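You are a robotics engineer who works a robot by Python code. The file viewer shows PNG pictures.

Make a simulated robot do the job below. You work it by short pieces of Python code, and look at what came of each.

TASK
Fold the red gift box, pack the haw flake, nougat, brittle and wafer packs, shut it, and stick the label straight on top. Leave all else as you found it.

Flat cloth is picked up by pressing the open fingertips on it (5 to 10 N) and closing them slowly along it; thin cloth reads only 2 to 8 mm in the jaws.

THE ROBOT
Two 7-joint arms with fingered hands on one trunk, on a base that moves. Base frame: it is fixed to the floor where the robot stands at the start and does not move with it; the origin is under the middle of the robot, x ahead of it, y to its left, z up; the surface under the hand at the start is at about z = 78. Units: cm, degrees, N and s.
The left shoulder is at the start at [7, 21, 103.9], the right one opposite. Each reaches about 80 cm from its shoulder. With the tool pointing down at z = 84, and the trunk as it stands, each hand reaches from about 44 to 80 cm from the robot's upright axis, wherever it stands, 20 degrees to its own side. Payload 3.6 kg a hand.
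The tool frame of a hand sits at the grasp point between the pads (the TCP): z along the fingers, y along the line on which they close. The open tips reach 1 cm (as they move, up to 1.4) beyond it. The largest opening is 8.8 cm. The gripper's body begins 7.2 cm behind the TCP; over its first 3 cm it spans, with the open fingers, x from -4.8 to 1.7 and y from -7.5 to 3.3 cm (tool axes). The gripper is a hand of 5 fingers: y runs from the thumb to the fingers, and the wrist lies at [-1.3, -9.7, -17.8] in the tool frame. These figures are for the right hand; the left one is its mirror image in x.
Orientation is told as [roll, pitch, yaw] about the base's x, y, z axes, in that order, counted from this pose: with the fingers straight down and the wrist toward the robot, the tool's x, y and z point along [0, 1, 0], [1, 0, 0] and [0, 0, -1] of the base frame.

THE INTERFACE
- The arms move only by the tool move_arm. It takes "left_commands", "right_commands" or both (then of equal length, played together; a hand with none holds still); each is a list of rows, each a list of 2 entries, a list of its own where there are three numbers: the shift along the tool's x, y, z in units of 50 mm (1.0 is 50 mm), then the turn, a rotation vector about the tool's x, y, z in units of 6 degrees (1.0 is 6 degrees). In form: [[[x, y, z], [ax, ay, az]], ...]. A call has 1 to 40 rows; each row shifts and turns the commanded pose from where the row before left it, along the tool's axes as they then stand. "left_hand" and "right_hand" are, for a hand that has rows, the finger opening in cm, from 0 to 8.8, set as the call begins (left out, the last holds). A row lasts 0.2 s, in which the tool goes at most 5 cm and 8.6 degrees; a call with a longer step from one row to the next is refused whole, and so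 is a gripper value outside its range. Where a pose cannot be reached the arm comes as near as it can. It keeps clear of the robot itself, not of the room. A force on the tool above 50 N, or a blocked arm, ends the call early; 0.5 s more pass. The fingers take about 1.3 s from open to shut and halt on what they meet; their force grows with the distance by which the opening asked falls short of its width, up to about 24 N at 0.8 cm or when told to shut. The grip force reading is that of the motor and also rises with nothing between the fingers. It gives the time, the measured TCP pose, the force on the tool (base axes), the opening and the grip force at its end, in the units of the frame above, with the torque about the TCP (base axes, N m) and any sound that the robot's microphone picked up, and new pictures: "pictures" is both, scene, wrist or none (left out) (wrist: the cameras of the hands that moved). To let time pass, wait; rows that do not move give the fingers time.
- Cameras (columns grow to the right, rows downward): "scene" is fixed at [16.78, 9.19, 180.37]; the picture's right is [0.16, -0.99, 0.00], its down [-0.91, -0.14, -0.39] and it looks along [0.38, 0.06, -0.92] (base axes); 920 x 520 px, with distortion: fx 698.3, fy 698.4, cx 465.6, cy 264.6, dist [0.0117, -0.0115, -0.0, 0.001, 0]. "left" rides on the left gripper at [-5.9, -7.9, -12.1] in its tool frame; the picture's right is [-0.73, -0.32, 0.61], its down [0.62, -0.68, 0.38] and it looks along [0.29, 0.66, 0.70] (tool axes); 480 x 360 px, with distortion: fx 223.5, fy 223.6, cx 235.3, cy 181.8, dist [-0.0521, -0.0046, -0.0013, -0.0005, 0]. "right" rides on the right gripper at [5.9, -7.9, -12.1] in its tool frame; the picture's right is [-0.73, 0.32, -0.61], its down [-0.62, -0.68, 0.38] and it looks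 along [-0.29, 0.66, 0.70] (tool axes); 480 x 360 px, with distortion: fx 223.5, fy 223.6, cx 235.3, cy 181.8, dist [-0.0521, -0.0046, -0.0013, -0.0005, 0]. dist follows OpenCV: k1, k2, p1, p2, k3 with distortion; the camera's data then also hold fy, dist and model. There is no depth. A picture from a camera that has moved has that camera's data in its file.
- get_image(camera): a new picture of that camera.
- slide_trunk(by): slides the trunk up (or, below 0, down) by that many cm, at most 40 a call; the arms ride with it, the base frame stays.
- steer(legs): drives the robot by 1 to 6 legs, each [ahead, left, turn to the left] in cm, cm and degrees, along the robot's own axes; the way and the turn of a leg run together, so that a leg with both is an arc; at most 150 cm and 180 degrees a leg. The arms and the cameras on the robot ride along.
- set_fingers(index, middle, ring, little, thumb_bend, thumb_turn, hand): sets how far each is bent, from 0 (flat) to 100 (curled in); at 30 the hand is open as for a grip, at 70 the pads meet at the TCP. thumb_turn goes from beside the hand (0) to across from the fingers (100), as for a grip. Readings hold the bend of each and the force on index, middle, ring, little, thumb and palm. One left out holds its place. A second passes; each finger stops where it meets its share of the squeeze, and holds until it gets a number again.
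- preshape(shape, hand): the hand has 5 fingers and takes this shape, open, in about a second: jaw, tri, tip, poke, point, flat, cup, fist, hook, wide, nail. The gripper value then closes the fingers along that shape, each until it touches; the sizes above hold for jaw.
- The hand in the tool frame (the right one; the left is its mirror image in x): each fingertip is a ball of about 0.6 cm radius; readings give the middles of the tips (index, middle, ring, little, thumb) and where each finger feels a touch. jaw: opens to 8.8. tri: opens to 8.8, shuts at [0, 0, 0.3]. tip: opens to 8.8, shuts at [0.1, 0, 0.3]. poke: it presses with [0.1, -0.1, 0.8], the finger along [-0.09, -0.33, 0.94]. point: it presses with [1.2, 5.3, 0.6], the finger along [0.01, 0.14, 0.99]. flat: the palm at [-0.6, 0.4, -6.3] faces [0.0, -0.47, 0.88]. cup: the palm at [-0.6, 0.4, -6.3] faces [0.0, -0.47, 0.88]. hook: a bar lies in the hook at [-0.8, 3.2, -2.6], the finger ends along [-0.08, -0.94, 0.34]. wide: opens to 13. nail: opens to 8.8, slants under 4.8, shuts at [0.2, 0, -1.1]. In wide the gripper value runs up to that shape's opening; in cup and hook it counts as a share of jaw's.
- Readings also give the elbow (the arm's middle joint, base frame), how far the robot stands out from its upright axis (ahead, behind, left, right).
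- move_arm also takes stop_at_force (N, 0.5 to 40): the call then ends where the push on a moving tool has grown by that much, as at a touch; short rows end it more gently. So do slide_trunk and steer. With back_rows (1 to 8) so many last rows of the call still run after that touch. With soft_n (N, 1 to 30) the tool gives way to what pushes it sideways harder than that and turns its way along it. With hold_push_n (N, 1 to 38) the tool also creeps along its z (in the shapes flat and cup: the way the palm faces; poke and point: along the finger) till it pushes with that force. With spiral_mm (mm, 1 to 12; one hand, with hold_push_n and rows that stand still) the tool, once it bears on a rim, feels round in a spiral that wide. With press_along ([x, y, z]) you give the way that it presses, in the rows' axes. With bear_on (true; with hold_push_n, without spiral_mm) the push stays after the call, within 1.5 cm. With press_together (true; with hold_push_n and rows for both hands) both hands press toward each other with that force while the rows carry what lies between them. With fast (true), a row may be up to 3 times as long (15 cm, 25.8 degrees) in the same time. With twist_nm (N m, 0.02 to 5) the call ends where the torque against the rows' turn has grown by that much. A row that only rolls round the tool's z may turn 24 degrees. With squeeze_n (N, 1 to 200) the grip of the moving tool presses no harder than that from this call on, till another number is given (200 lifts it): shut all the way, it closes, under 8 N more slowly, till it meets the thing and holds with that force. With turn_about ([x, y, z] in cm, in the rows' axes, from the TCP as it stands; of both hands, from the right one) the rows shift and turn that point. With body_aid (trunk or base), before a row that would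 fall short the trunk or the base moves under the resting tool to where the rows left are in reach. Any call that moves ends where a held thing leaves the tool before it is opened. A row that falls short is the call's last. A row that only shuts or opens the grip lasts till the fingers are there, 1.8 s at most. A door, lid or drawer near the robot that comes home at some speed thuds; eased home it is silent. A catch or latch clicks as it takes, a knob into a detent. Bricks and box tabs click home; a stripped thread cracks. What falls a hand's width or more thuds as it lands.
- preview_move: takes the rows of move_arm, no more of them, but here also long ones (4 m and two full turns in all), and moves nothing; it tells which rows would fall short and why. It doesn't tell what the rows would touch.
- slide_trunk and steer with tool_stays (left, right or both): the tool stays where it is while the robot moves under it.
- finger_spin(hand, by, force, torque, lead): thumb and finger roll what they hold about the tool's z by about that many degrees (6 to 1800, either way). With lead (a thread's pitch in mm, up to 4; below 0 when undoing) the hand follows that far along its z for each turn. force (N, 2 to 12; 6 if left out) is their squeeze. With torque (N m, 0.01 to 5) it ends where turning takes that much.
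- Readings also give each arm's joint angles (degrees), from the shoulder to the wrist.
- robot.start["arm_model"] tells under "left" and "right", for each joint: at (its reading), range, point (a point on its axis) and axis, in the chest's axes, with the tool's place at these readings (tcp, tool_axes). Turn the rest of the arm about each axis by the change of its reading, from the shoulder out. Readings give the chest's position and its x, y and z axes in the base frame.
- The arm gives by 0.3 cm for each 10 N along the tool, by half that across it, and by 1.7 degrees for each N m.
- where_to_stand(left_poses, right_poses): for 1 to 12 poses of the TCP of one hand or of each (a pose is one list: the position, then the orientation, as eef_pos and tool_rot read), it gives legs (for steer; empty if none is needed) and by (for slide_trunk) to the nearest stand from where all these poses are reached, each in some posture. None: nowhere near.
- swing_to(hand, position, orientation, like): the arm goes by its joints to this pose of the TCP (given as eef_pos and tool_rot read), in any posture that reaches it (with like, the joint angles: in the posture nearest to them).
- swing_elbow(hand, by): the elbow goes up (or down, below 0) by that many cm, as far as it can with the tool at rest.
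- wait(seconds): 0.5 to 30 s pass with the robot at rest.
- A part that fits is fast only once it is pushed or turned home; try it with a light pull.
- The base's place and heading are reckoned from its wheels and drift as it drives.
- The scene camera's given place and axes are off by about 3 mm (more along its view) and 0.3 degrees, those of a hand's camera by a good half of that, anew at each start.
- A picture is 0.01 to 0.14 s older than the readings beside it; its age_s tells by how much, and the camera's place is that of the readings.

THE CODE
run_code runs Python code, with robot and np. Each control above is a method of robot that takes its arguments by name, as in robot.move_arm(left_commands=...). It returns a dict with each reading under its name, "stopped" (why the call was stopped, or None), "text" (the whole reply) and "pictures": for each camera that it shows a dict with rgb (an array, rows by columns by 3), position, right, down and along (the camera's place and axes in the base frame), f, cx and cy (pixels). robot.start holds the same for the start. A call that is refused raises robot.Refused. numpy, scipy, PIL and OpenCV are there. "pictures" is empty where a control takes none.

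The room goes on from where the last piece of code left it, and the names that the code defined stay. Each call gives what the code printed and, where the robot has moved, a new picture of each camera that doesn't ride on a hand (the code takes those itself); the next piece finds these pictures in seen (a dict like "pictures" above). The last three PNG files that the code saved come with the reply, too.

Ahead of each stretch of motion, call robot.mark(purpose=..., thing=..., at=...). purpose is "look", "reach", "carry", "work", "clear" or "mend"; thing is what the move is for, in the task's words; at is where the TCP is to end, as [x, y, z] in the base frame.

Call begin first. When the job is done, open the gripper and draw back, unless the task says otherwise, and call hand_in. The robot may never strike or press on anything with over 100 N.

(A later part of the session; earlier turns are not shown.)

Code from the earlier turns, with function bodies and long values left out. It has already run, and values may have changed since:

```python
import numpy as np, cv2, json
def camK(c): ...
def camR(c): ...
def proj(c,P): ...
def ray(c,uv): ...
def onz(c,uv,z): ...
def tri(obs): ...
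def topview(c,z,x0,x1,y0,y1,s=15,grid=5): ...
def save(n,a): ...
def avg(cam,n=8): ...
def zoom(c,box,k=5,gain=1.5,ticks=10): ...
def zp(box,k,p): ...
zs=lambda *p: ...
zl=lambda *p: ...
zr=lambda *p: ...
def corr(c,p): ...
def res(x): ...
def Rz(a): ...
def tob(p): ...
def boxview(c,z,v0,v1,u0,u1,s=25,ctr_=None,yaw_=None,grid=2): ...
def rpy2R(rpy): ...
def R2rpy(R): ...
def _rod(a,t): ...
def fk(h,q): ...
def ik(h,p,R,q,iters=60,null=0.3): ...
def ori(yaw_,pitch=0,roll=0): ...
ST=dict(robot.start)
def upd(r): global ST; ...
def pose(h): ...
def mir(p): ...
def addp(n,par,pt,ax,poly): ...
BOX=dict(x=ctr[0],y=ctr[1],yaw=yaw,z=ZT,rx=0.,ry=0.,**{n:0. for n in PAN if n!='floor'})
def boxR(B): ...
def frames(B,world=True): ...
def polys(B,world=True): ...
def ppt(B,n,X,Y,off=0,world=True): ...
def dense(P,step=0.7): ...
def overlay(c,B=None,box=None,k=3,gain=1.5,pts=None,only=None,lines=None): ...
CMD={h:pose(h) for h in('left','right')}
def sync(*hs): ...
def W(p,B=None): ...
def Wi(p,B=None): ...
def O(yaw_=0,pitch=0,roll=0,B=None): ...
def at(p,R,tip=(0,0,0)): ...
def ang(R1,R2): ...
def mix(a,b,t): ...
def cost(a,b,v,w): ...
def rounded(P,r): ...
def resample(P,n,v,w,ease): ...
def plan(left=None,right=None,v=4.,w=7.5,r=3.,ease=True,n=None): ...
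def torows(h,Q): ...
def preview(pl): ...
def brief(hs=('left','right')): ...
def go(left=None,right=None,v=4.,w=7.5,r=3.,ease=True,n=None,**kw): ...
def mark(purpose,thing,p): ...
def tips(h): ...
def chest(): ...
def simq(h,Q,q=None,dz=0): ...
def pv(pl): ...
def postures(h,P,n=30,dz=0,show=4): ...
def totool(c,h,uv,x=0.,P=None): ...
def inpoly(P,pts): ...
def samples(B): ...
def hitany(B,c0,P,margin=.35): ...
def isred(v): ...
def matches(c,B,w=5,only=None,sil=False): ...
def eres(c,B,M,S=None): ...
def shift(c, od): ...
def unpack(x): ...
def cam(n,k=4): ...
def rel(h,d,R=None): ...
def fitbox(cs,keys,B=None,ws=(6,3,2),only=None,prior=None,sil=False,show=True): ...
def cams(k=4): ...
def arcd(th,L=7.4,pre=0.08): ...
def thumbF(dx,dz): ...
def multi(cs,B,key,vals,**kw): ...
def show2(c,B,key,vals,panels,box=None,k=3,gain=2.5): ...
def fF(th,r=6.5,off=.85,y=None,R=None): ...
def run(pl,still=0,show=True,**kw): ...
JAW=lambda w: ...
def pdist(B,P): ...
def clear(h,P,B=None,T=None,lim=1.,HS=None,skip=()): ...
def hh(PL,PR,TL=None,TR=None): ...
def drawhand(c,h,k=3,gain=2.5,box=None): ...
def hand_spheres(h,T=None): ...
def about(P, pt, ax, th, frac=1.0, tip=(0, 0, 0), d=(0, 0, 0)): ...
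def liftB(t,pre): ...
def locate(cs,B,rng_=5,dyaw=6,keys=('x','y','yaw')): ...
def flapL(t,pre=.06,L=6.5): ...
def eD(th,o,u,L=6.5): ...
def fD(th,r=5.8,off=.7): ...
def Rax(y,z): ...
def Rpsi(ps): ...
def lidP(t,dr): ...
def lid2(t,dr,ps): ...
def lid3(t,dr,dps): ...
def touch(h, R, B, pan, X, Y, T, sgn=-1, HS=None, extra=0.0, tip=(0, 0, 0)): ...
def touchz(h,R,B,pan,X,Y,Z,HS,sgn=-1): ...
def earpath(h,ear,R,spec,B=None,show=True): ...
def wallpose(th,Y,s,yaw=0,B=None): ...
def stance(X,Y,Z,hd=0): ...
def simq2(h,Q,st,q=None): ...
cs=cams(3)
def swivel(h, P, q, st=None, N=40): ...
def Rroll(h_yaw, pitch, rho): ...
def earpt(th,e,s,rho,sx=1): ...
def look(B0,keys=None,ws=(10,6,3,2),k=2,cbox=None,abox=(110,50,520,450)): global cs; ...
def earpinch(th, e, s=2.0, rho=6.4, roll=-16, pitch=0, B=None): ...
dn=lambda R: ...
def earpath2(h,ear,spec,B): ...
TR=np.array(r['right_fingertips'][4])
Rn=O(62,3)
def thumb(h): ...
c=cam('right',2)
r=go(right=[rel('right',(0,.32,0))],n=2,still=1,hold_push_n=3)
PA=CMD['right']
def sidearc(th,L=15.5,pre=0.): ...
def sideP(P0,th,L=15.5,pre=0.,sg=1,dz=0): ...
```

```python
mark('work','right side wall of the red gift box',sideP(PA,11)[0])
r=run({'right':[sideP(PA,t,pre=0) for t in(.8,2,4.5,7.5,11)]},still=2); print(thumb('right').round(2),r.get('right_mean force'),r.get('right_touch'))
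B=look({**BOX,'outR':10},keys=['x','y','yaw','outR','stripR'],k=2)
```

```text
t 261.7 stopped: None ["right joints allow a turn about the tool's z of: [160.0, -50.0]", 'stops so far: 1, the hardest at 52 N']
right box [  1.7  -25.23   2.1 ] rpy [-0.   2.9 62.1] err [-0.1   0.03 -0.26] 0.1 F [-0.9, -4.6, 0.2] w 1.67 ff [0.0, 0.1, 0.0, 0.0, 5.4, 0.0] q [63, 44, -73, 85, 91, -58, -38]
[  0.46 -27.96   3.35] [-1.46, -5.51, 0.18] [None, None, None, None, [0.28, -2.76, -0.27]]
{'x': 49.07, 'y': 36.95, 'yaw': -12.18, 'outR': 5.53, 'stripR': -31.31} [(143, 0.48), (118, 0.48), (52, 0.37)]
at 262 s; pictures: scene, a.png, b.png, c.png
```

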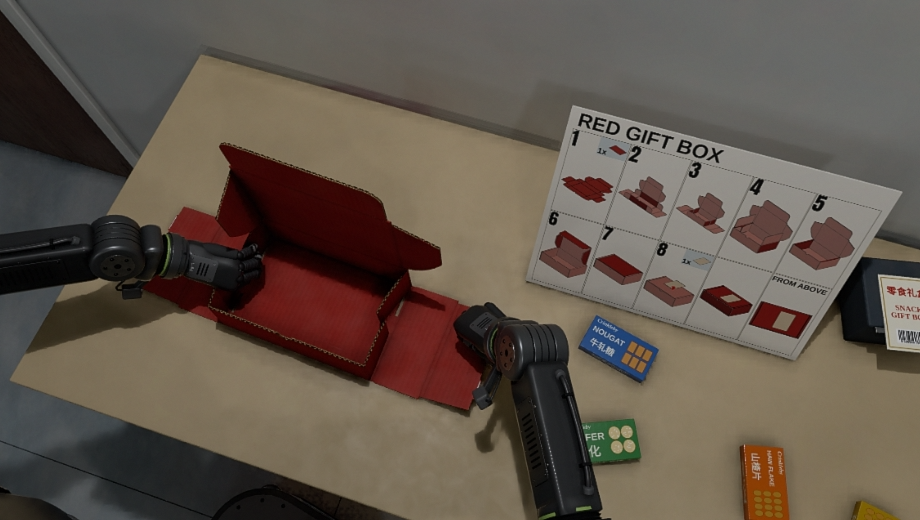

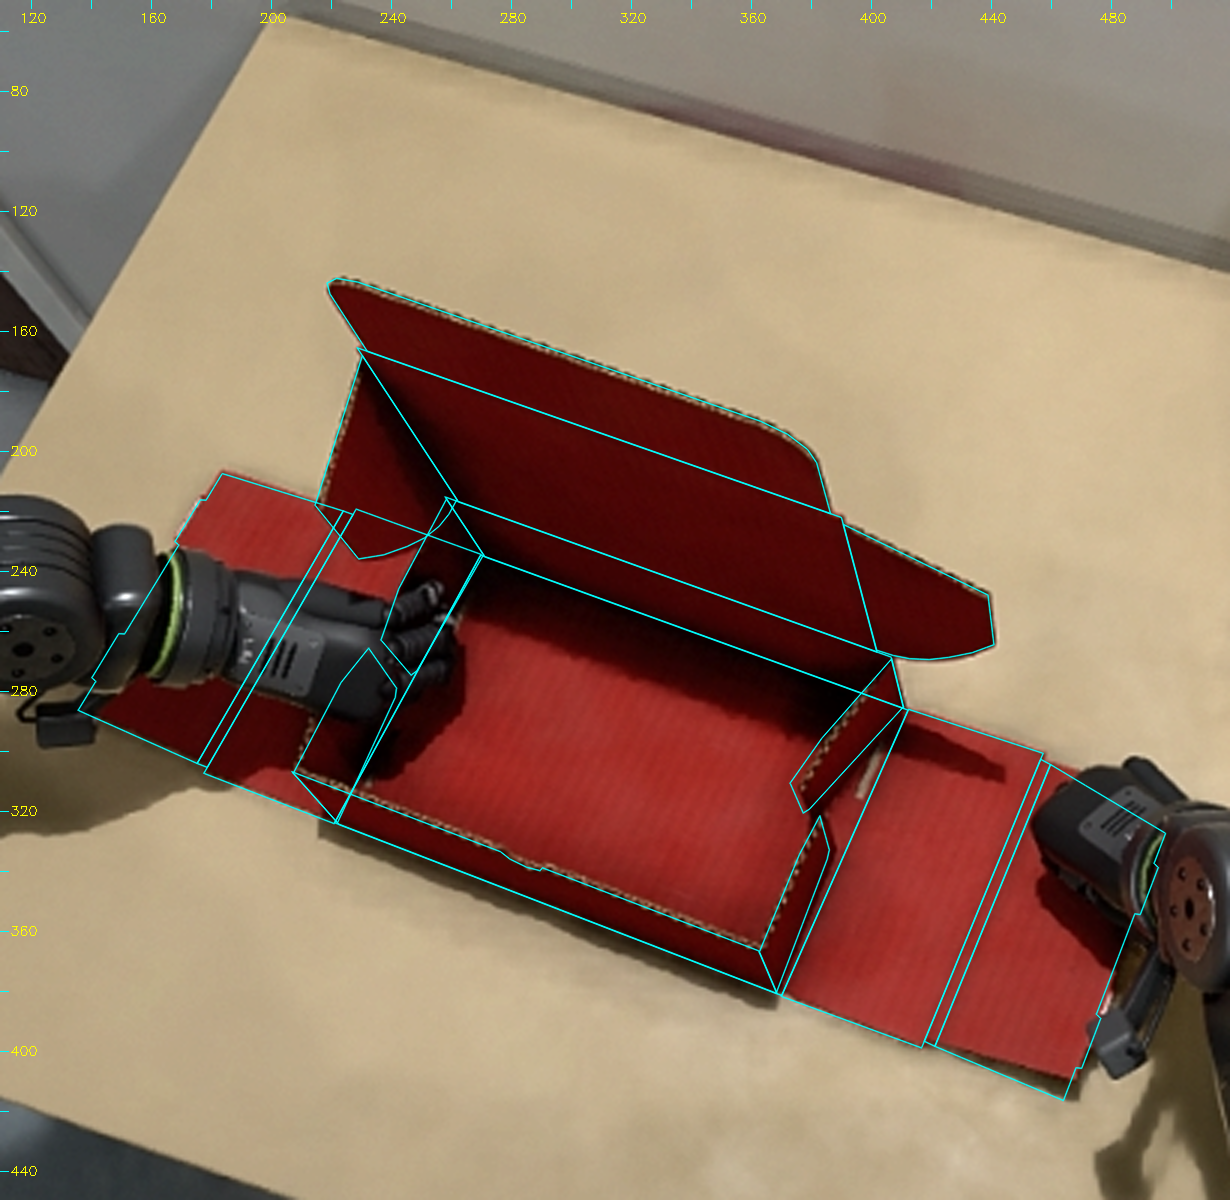

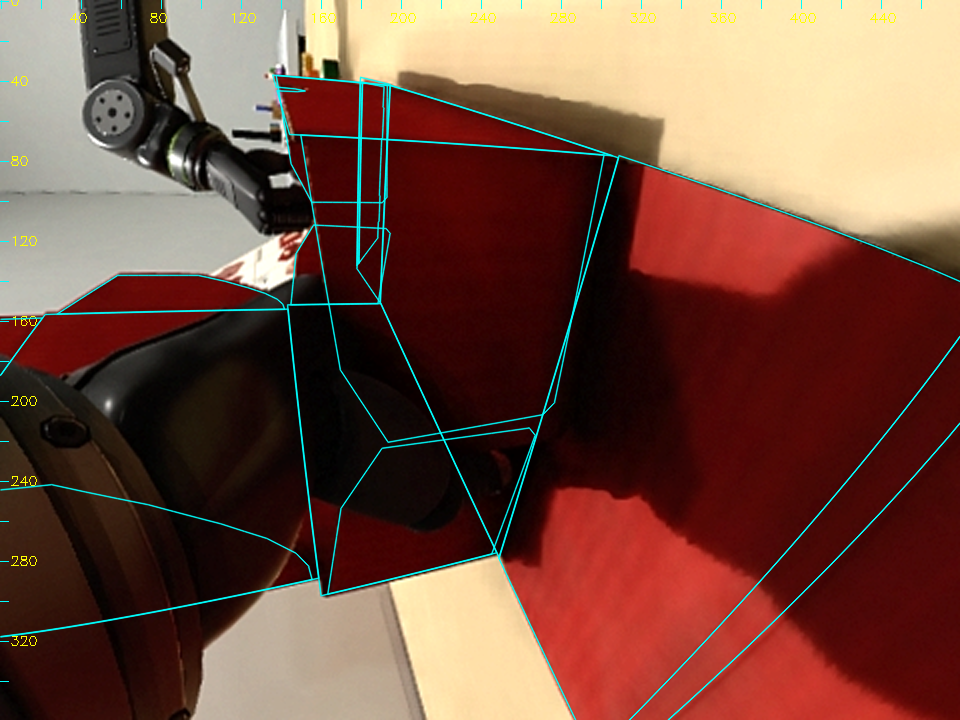

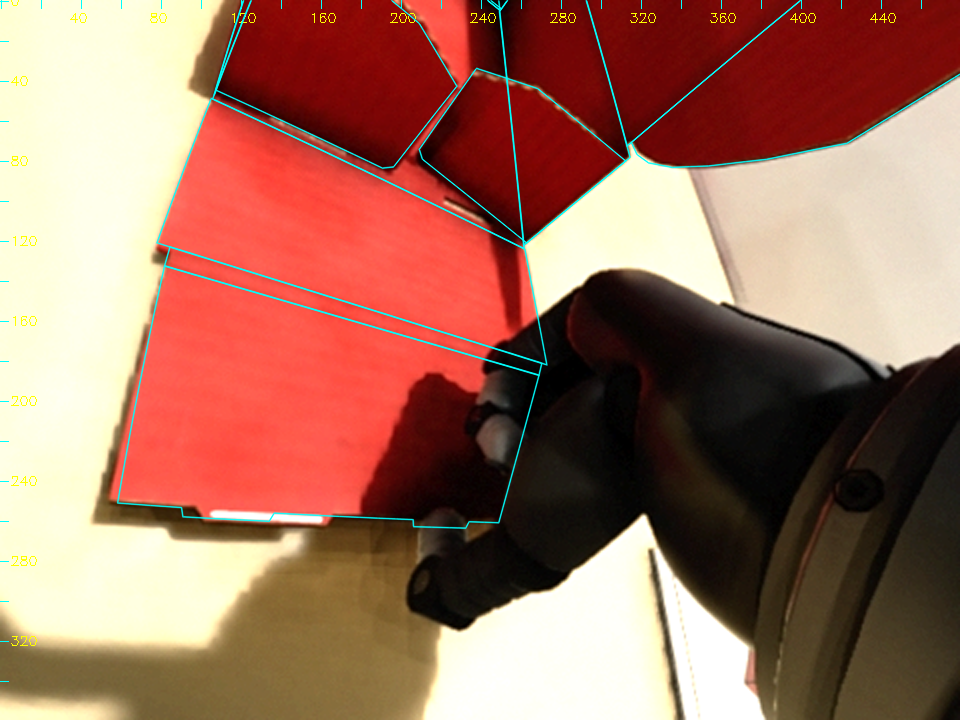

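```python
def edgept(B,side='R'): return Wi(ppt(B,'in'+side,0,28*(1 if side=='L' else -1)))
for o,s in((5,10),(8,4),(2,16)):
    B=fitbox(cs,['outR','stripR'],{**BOX,'outR':o,'stripR':s},sil=True,ws=(6,3,2),prior={'outR':5,'stripR':8},only=['outR','inR','stripR']); print(edgept(B).round(2))
B=fitbox(cs,['outR','stripR'],{**BOX,'outR':5,'stripR':10},sil=True,ws=(6,3,2),prior={'outR':5,'stripR':8},only=['outR','inR','stripR'])
save('a.png',overlay(cs[0],B,box=(340,260,520,430),k=6,gain=1.5)); save('c.png',overlay(cs[2],B,box=(30,30,300,320),k=4,gain=2))
```

```text
{'outR': 2.07, 'stripR': 18.52} [(24, 0.37), (14, 0.43), (14, 0.64)]
[  0.   -27.49   3.14]
{'outR': 2.31, 'stripR': 18.2} [(24, 0.34), (14, 0.43), (15, 0.96)]
[  0.   -27.49   3.16]
{'outR': 1.93, 'stripR': 18.69} [(24, 0.37), (15, 0.45), (14, 0.69)]
[ -0.   -27.49   3.12]
{'outR': 2.07, 'stripR': 18.52} [(24, 0.37), (14, 0.43), (14, 0.64)]
at 262 s; pictures: a.png, c.png
```

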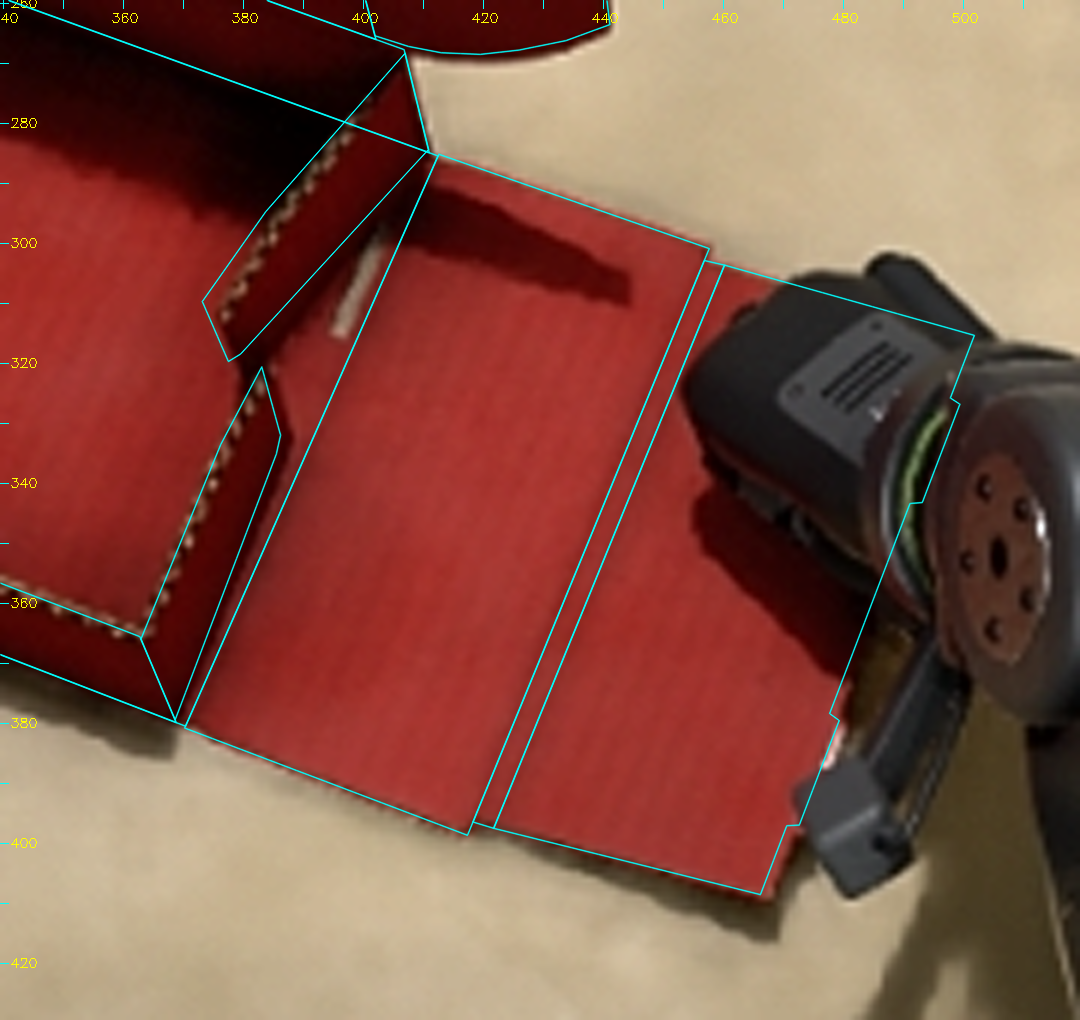

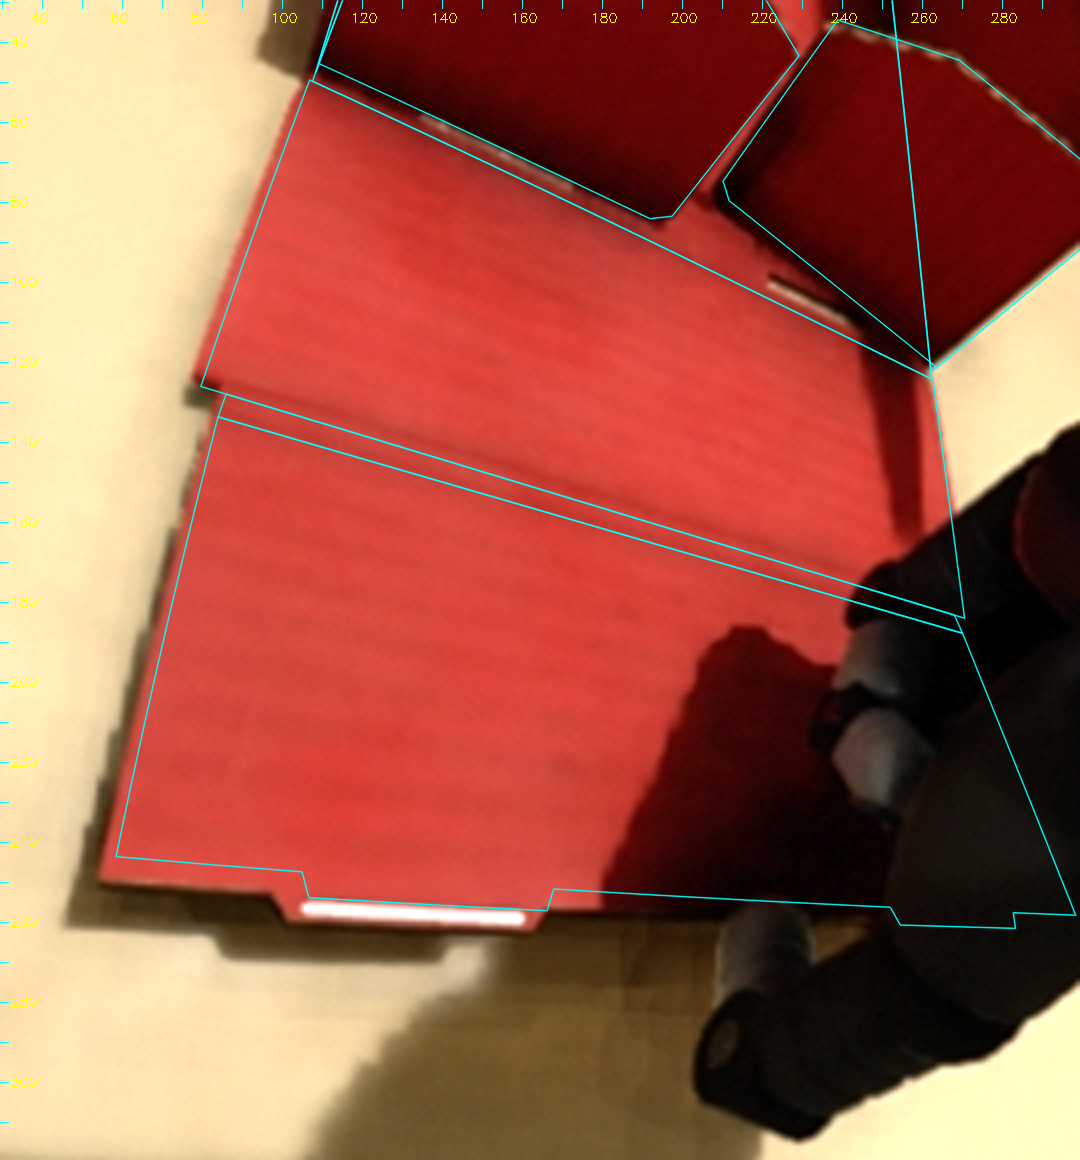

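```python
TR=np.array(ST['right_fingertips'][4])
def sideQ(th,yw,L=15.5,pt=3):
    p,R=sideP(PA,th,L); q=p+R@TR; R2=O(yw,pt); return (q-R2@TR,R2)
QS=[sideQ(th,yw) for th,yw in[(11,62),(20,62),(30,66),(40,72),(50,79),(58,85),(70,88),(80,90),(90,90),(95,90)]]
HSn=hand_spheres('right')
for P,(q,e,m,J) in zip(QS,simq('right',QS)): print(Wi(P[0]+P[1]@TR).round(1),q.round().astype(int).tolist(),round(m),clear('right',P,BOX,HS=HSn,lim=1.5,skip=('outR','stripR','inR')))
later=[at((-.5,-13.2,14),O(90,0),(0,-2.7,.3)),at((-.5,-11,10),O(90,-10),(0,-2.7,.3)),at((-.5,-10,9),O(90,-25),(0,-2.7,.3)),at((-.5,-10,7),O(90,-25)),at((-.5,-11,4),O(90,0)),at((-.5,-12.2,1.4),O(90,5))]
for P,(q,e,m,J) in zip(later,simq('right',later,q)): print(Wi(P[0]).round(1),q.round().astype(int).tolist(),round(m),clear('right',P,BOX,T=JAW(5),lim=1.5,skip=('outR','stripR','inR','earBR','earFR')))
```

```text
[  0.6 -28.    3.6] [67, 44, -78, 84, 94, -55, -38] 26 []
[  0.6 -27.3   6. ] [71, 45, -82, 87, 96, -55, -35] 26 []
[  0.6 -26.2   8.4] [77, 44, -85, 87, 100, -57, -37] 24 []
[  0.6 -24.6  10.6] [82, 42, -89, 87, 106, -58, -42] 23 []
[  0.6 -22.7  12.5] [87, 40, -92, 86, 112, -60, -47] 21 [(1.39, 'palm', 'dustR')]
[  0.6 -21.   13.8] [90, 37, -95, 85, 116, -62, -52] 19 []
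[  0.6 -18.1  15.2] [92, 33, -96, 85, 118, -62, -51] 19 []
[  0.6 -15.4  15.9] [93, 29, -96, 84, 119, -63, -51] 18 []
[  0.6 -12.7  16.2] [93, 26, -95, 83, 117, -62, -48] 19 []
[  0.6 -11.4  16.1] [92, 24, -94, 82, 116, -62, -46] 19 []
[ -0.5 -10.5  14.3] [89, 29, -92, 86, 116, -61, -48] 20 []
[-0.5 -8.4 10.8] [76, 29, -81, 85, 114, -58, -54] 23 []
[-0.5 -7.7 10.4] [61, 30, -65, 83, 117, -60, -64] 21 []
[ -0.5 -10.    7. ] [57, 31, -65, 80, 118, -61, -71] 20 []
[ -0.5 -11.    4. ] [74, 28, -88, 82, 106, -58, -54] 23 []
[ -0.5 -12.2   1.4] [75, 27, -92, 80, 103, -58, -53] 23 [(0.06, 'index', 'floor'), (0.06, 'middle', 'floor'), (0.23, 'index', 'table'), (0.23, 'middle', 'table'), (0.36, 'ring', 'floor'), (0.53, 'ring', 'table'), (0.82, 'thumb', 'table')]
at 262 s; pictures: none, as the robot has not moved
```

```python
ths=[13,16.5,21,26,31,36,41,46,50.5,54,56]
Q=[sideQ(t,np.interp(t,[16,56],[62,86])) for t in ths]
mark('work','right side wall of the red gift box',Q[-1][0])
r=run({'right':Q},still=2); print(thumb('right').round(2),r.get('right_mean force'),r.get('right_touch'))
cs=cams(2)
B=fitbox(cs,['x','y','yaw'],{**BOX,'outR':47,'stripR':18},sil=True,only=['outL','inL','lid','tuck','floor','back'])
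B=fitbox(cs,['outR','stripR'],B,sil=True,ws=(10,6,3,2),prior={'outR':8,'stripR':12},only=['outR','inR','stripR']); print(edgept(B).round(2))
save('a.png',overlay(cs[0],B,box=(320,240,520,430),k=6,gain=1.5)); save('c.png',overlay(cs[2],B,k=2,gain=2.5)); save('b.png',overlay(cs[1],B,box=(20,20,260,200),k=4,gain=2.5))
```

```text
t 264.8 stopped: None ["right joints allow a turn about the tool's z of: [180.0, -40.0]", 'stops so far: 1, the hardest at 52 N']
right box [  0.51 -18.39  12.17] rpy [-0.3  3.  86. ] err [-0.07  0.05 -0.08] 0.3 F [-0.2, -0.3, 0.6] w 1.49 ff [0.0, 0.0, 0.0, 0.0, 0.1, 0.1] q [78, 37, -78, 86, 105, -71, -50]
[  0.34 -21.24  13.49] [0.21, 0.02, -0.26] None
{'x': 49.07, 'y': 37.03, 'yaw': -12.19} [(69, 0.52), (31, 0.35), (15, 0.87)]
{'outR': 14.33, 'stripR': 52.92} [(10, 0.75), (12, 0.55), (14, 0.83)]
[ -0.16 -22.85   9.25]
at 265 s; pictures: scene, a.png, c.png, b.png
```

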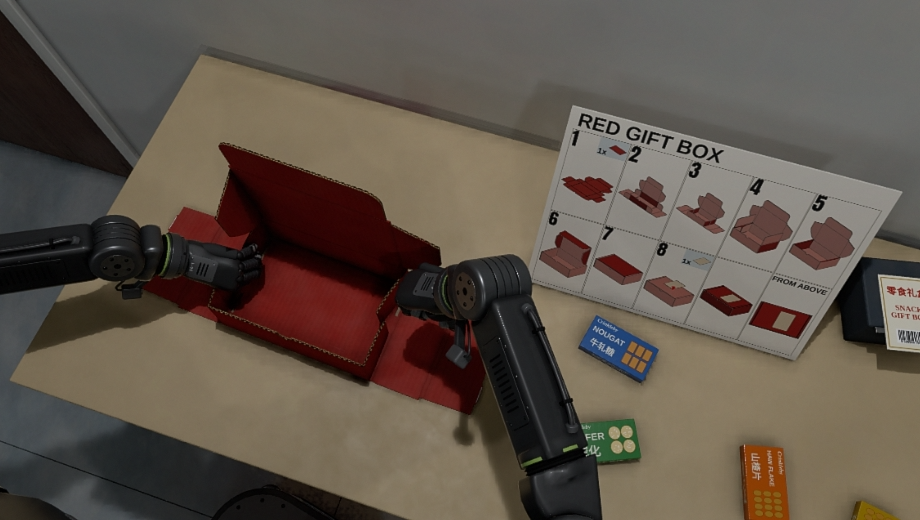

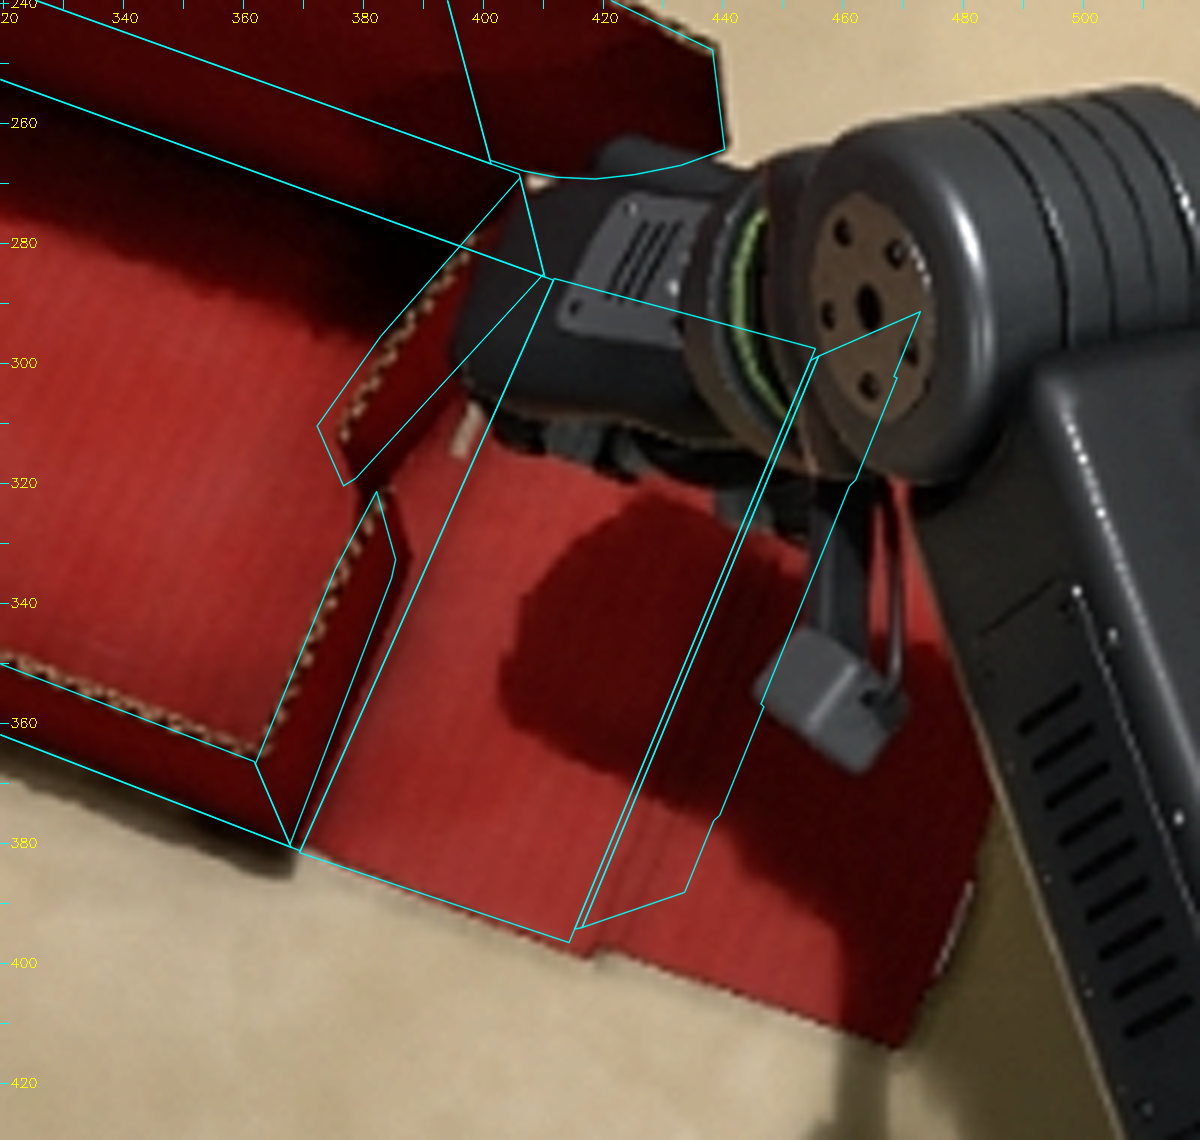

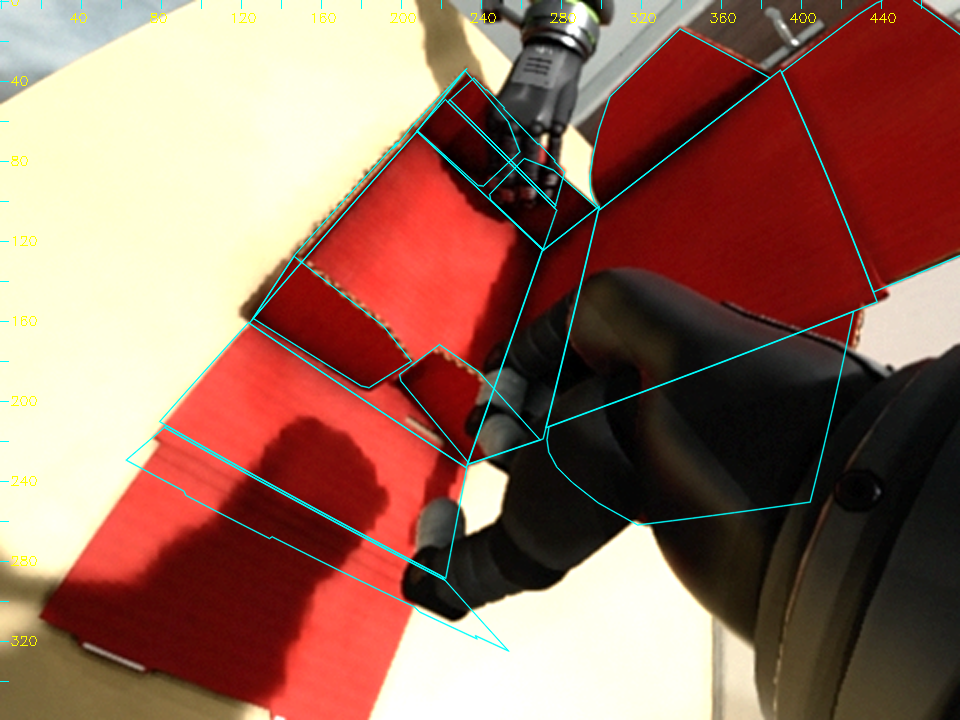

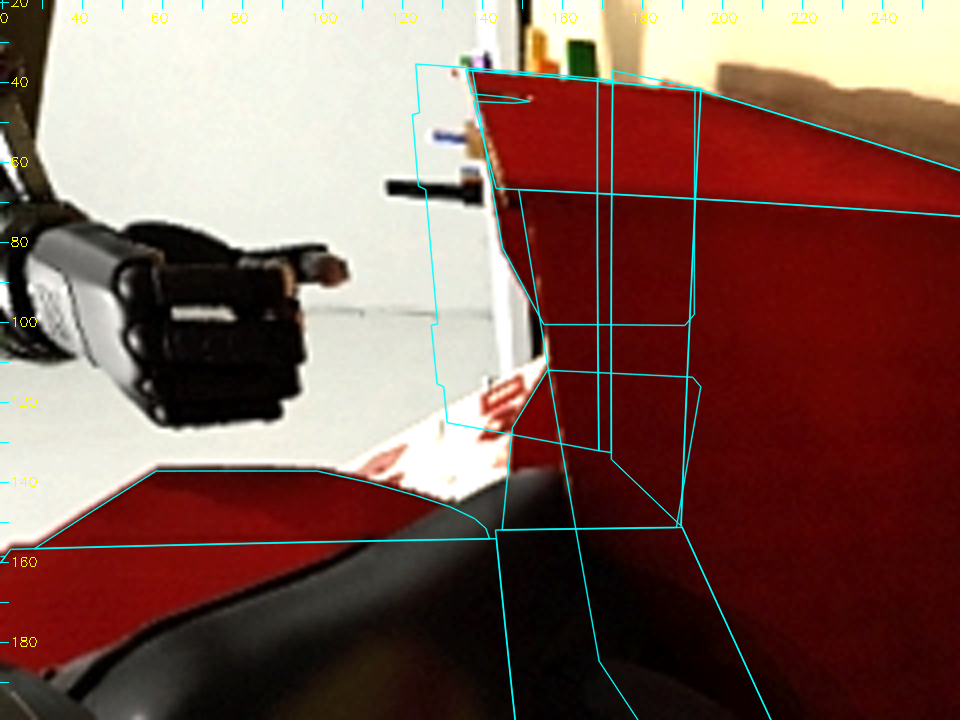

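```python
BOX.update(x=49.15,y=37.0,yaw=-12.18)
sync('left'); P=about(CMD['left'],(-4,0,6.7),(0,-1,0),4.,d=(-.22,0,0))
mark('work','left ears of the red gift box',P[0])
r=go(left=[P],n=3,still=2,hold_push_n=22,bear_on=True,press_along=dn(P[1]))
sync('right'); TR=np.array([-0.03,-2.88,-1.07])
Pp=at((-1.2,-29.3,2.4),Rn,TR)
mark('mend','right side wall of the red gift box',Pp[0])
r=go(right=[at((-.6,-27,7.5),O(70,3),TR),Pp],v=3.5,r=3)
cs=cams(3)
B=fitbox(cs,['x','y','yaw','front','back','earFR','earBR','outR','stripR'],{**BOX,'earBR':98,'back':89,'outR':1,'stripR':2},sil=True,ws=(8,5,3,2),prior={'outR':3,'stripR':4}); print(edgept(B).round(2))
save('a.png',overlay(cs[0],B,box=(110,120,520,430),k=3,gain=1.5)); save('c.png',overlay(cs[2],B,box=(30,0,340,320),k=3,gain=2)); brief(); print(ST['right_fingertips'])
```

```text
t 266.1 stopped: None ["left joints allow a turn about the tool's z of: [160.0, -100.0]", 'stops so far: 1, the hardest at 52 N']
left box [ 1.71 12.41  1.9 ] rpy [ 40.2   0.5 -99.5] err [ 0.11 -0.09 -0.25] 1.9 F [3.7, 2.9, 21.2] w 0.01 ff [11.2, 5.4, 1.6, 0.9, 26.7, 16.4] q [48, 69, -74, 112, 81, -23, -72]
t 267.7 stopped: None ["right joints allow a turn about the tool's z of: [170.0, -60.0]", 'stops so far: 1, the hardest at 52 N']
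right box [ -0.15 -26.83   1.11] rpy [ 0.2  2.8 62.1] err [-0.25  0.02 -0.07] 0.3 F [-0.3, 1.3, 0.2] w 1.49 ff [0.1, 0.0, 0.0, 0.0, 0.0, 0.0] q [66, 49, -82, 88, 96, -52, -40]
{'x': 49.22, 'y': 37.16, 'yaw': -12.17, 'front': 92.16, 'back': 91.73, 'earFR': 116.99, 'earBR': 46.18, 'outR': 0.54, 'stripR': -3.07} [(150, 0.67), (125, 0.55), (44, 0.89)]
[  0.04 -27.82  -0.19]
left box [ 1.81 12.39  1.93] rpy [ 40.4   0.4 -99.5] err [ 0.2  -0.13 -0.22] 1.7 F [2.0, 0.4, 21.6] w 0.01 ff [12.3, 5.5, 1.5, 0.8, 26.0, 16.5] q [48, 69, -74, 112, 82, -23, -72]
right box [ -0.15 -26.83   1.11] rpy [ 0.2  2.8 62.1] err [-0.25  0.02 -0.07] 0.3 F [-0.3, 1.3, 0.2] w 1.49 ff [0.1, 0.0, 0.0, 0.0, 0.0, 0.0] q [66, 49, -82, 88, 96, -52, -40]
[[0.35, -1.29, -3.59], [-0.7, -0.28, -4.03], [-2.14, -0.54, -4.61], [-3.08, -0.71, -5.17], [-0.04, -2.92, -1.17]]
at 268 s; pictures: scene, a.png, c.png
```

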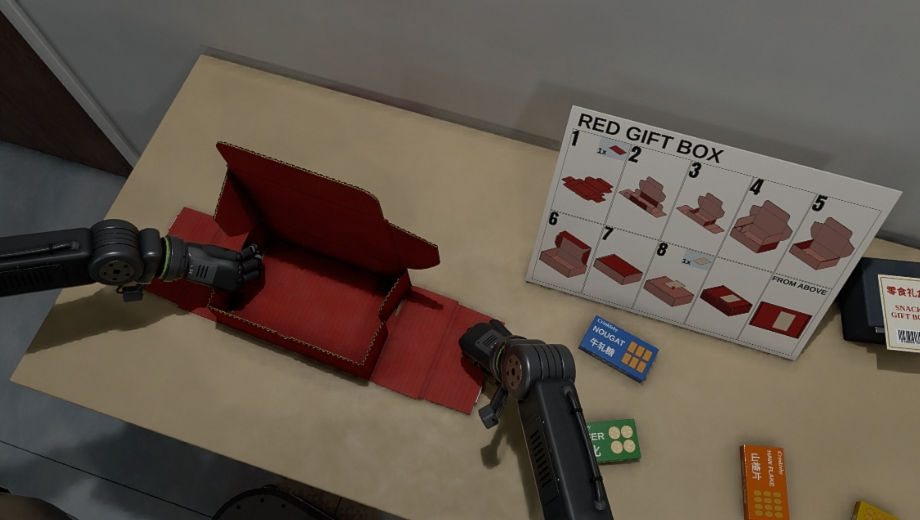

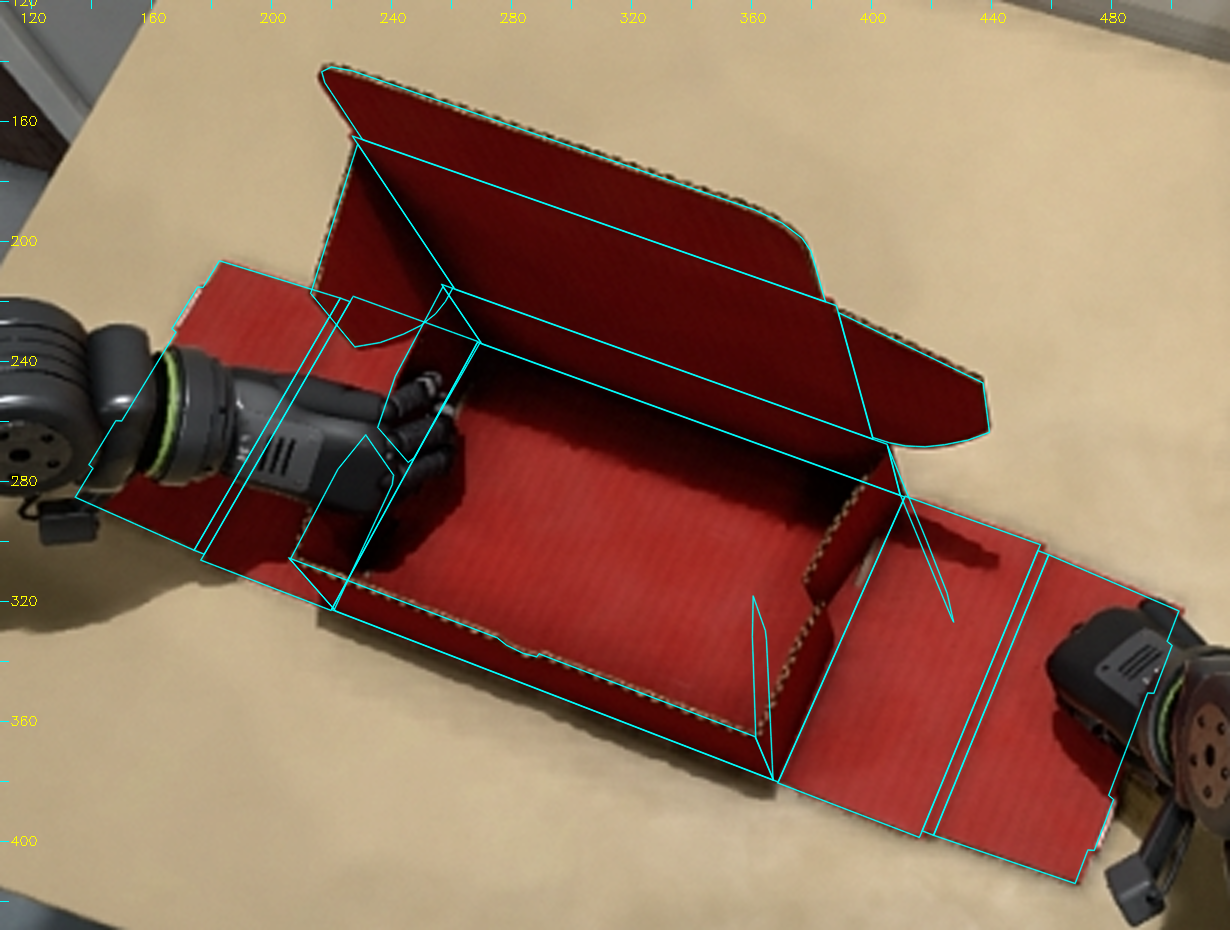

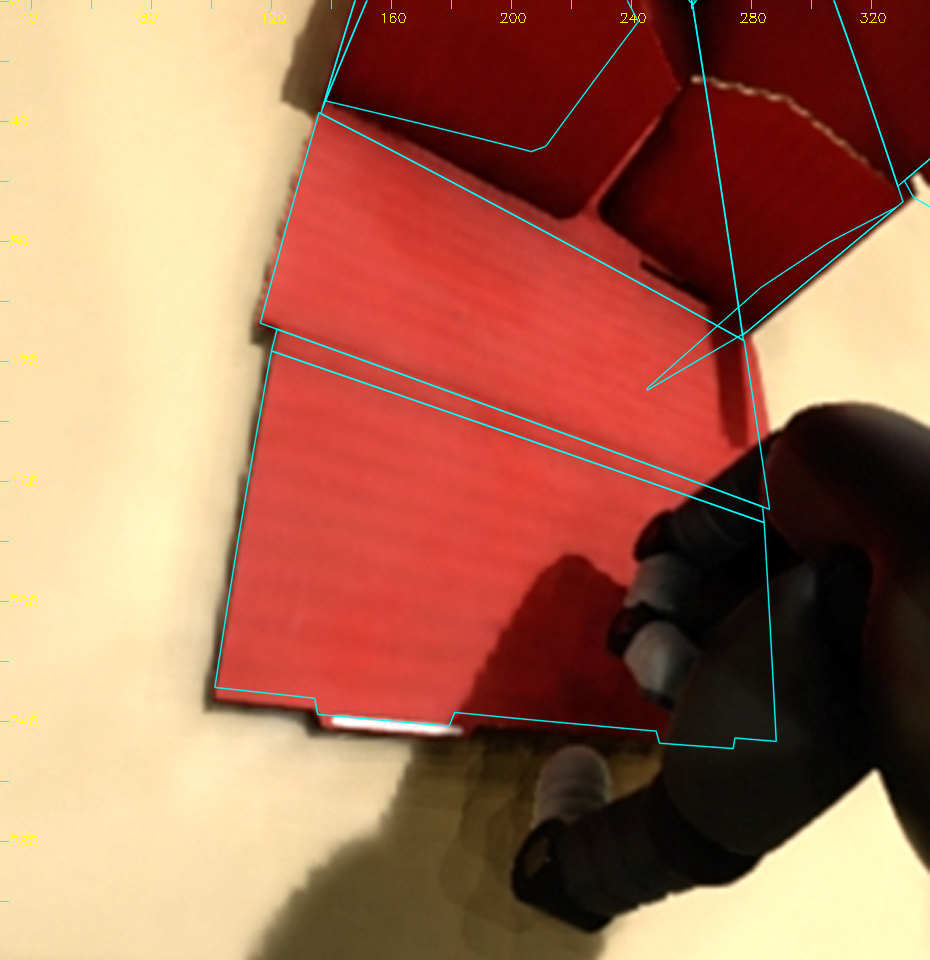

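```python
B=fitbox(cs,['x','y','yaw','back'],{**BOX,'earBR':103,'earFR':93,'outR':2,'stripR':3},sil=True,ws=(5,3,2),only=['outL','inL','lid','tuck','floor','back','front','dustR','dustL'])
for o,s in((1,2),(3,3),(2,6)):
    B2=fitbox(cs,['outR','stripR'],{**B,'outR':o,'stripR':s},sil=True,ws=(5,3,2),prior={'outR':2,'stripR':3},only=['outR','inR','stripR']); print(edgept(B2).round(2))
c=cs[2]; s_c=cs[0]
save('c.png',overlay(c,B2,box=(80,0,340,270),k=4,gain=2)); save('a.png',overlay(s_c,B2,box=(340,250,520,430),k=6,gain=2))
```

```text
{'x': 49.27, 'y': 37.13, 'yaw': -11.98, 'back': 92.23} [(110, 0.35), (91, 0.56), (19, 0.41)]
{'outR': -1.51, 'stripR': 2.35} [(38, 0.6), (18, 0.24), (5, 0.41)]
[  0.19 -27.85   0.  ]
{'outR': -1.31, 'stripR': 2.12} [(38, 0.62), (18, 0.24), (5, 0.37)]
[  0.19 -27.85   0.02]
{'outR': -1.87, 'stripR': 3.36} [(38, 0.57), (18, 0.23), (5, 0.2)]
[  0.19 -27.84   0.04]
at 268 s; pictures: c.png, a.png
```

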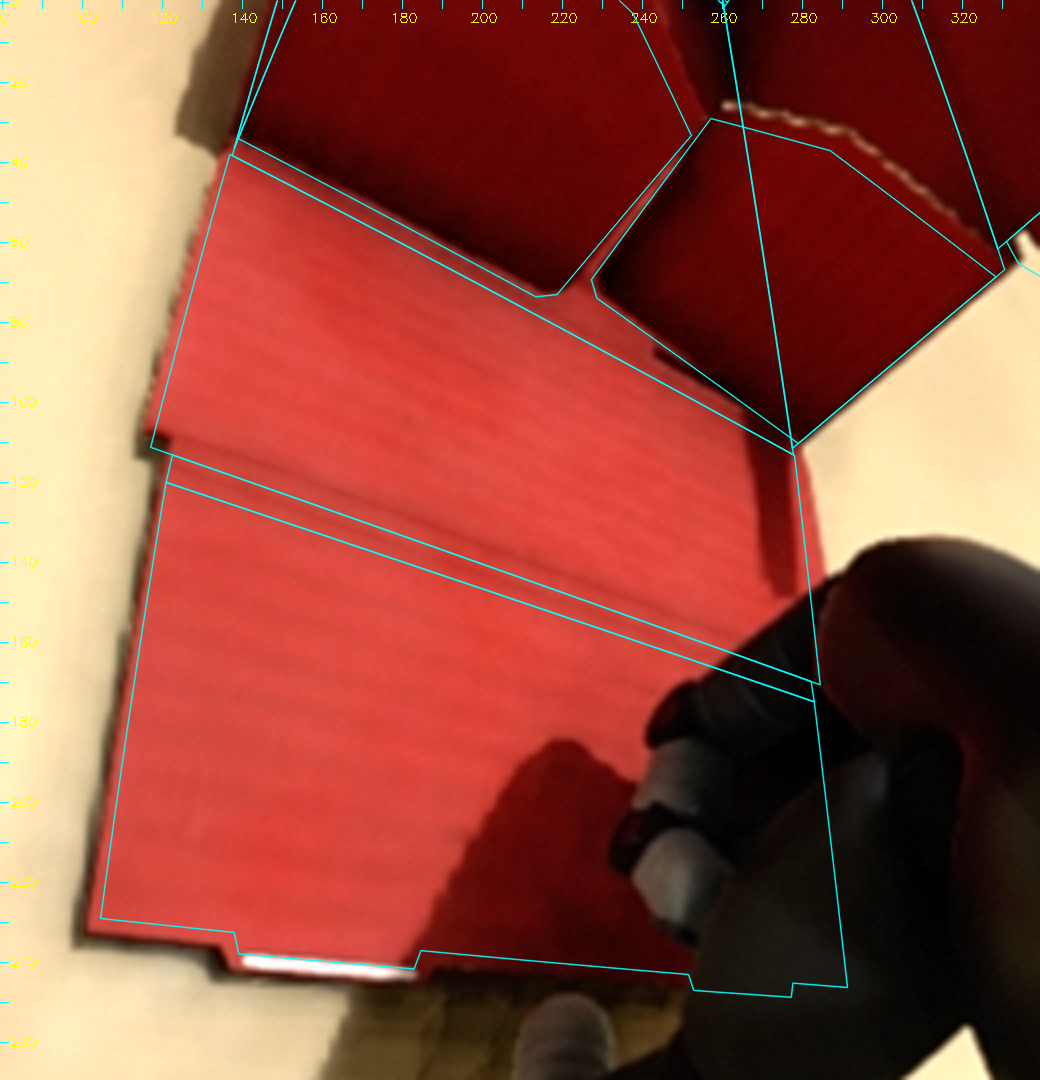

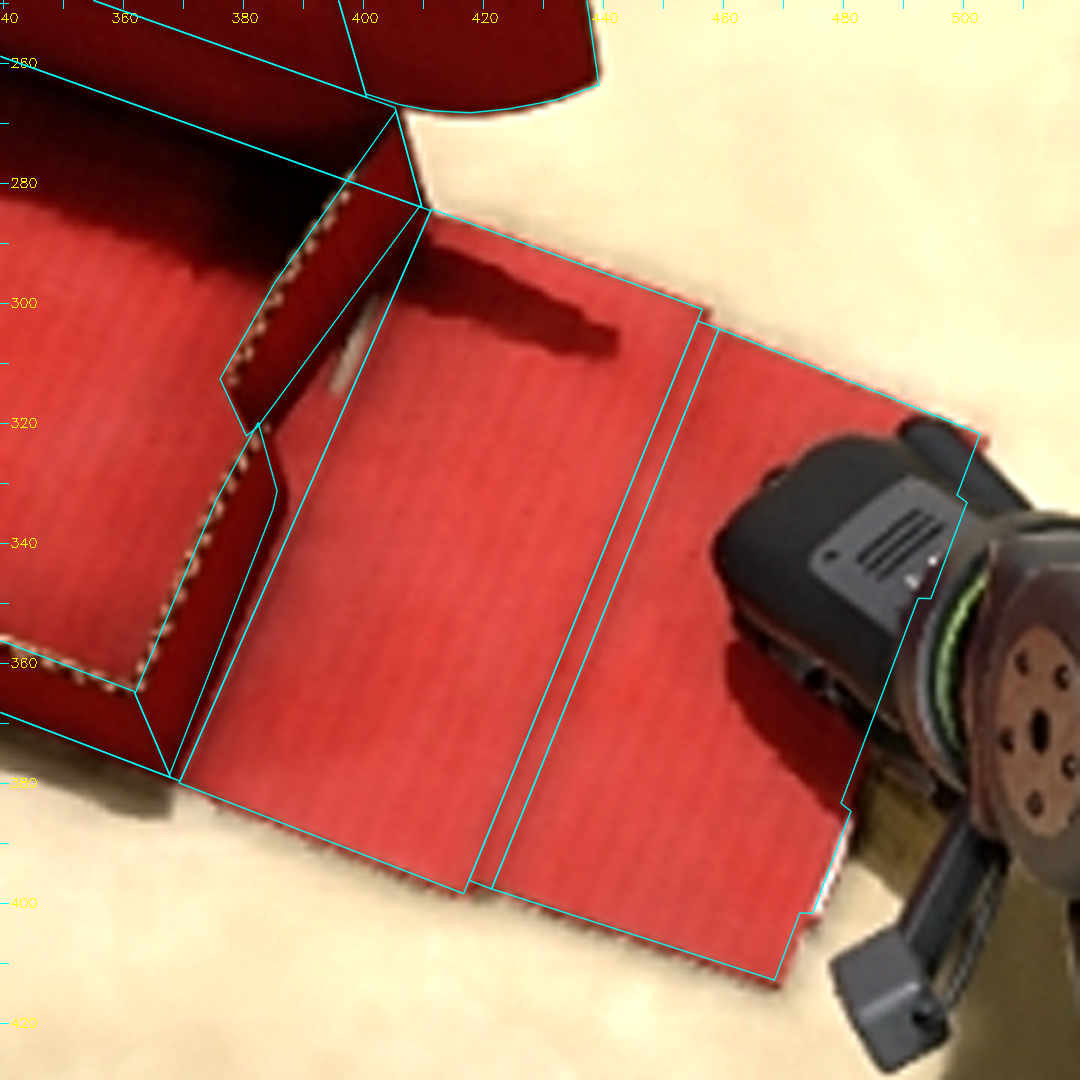

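```python
BOX.update(x=49.22,y=37.13,yaw=-12.1,earBR=101,earFR=92,back=91.7)
TR=np.array(ST['right_fingertips'][4]); Rn=O(62,3)
mark('mend','right side wall of the red gift box',at((-1.2,-28.5,.5),Rn,TR)[0])
r=go(right=[at((-1.1,-29.2,.58),Rn,TR)],v=.9,still=3,hold_push_n=3); print(thumb('right').round(2))
r=go(right=[rel('right',(0,1.02,0))],n=4,still=2,hold_push_n=3); print(thumb('right').round(2),r.get('right_mean force'),r.get('right_touch'))
c=cam('right',2); save('a.png',zoom(c,(90,190,290,310),k=5,gain=2.5))
```

```text
t 269.5 stopped: None ["right joints allow a turn about the tool's z of: [170.0, -60.0]", 'stops so far: 1, the hardest at 52 N']
right box [  0.2  -26.82  -0.81] rpy [ 0.2  3.2 62. ] err [-0.04 -0.16 -0.07] 0.3 F [-1.8, -0.8, 4.2] w 1.46 ff [0.1, 0.0, 0.1, 0.0, 4.6, 0.1] q [64, 47, -82, 85, 95, -51, -41]
[ -1.2  -29.28   0.47]
t 270.9 stopped: None ["right joints allow a turn about the tool's z of: [170.0, -60.0]", 'stops so far: 1, the hardest at 52 N']
right box [  0.03 -25.92  -0.71] rpy [ 0.2  3.  62.1] err [-0.23 -0.24  0.03] 0.2 F [-1.7, -6.4, 3.1] w 1.58 ff [0.0, 0.0, 0.1, 0.0, 8.6, 0.1] q [65, 46, -82, 86, 94, -50, -39]
[ -1.23 -28.55   0.54] [-2.32, -5.81, 4.74] [None, None, None, None, [-0.05, -2.61, -0.84]]
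at 271 s; pictures: scene, a.png
```

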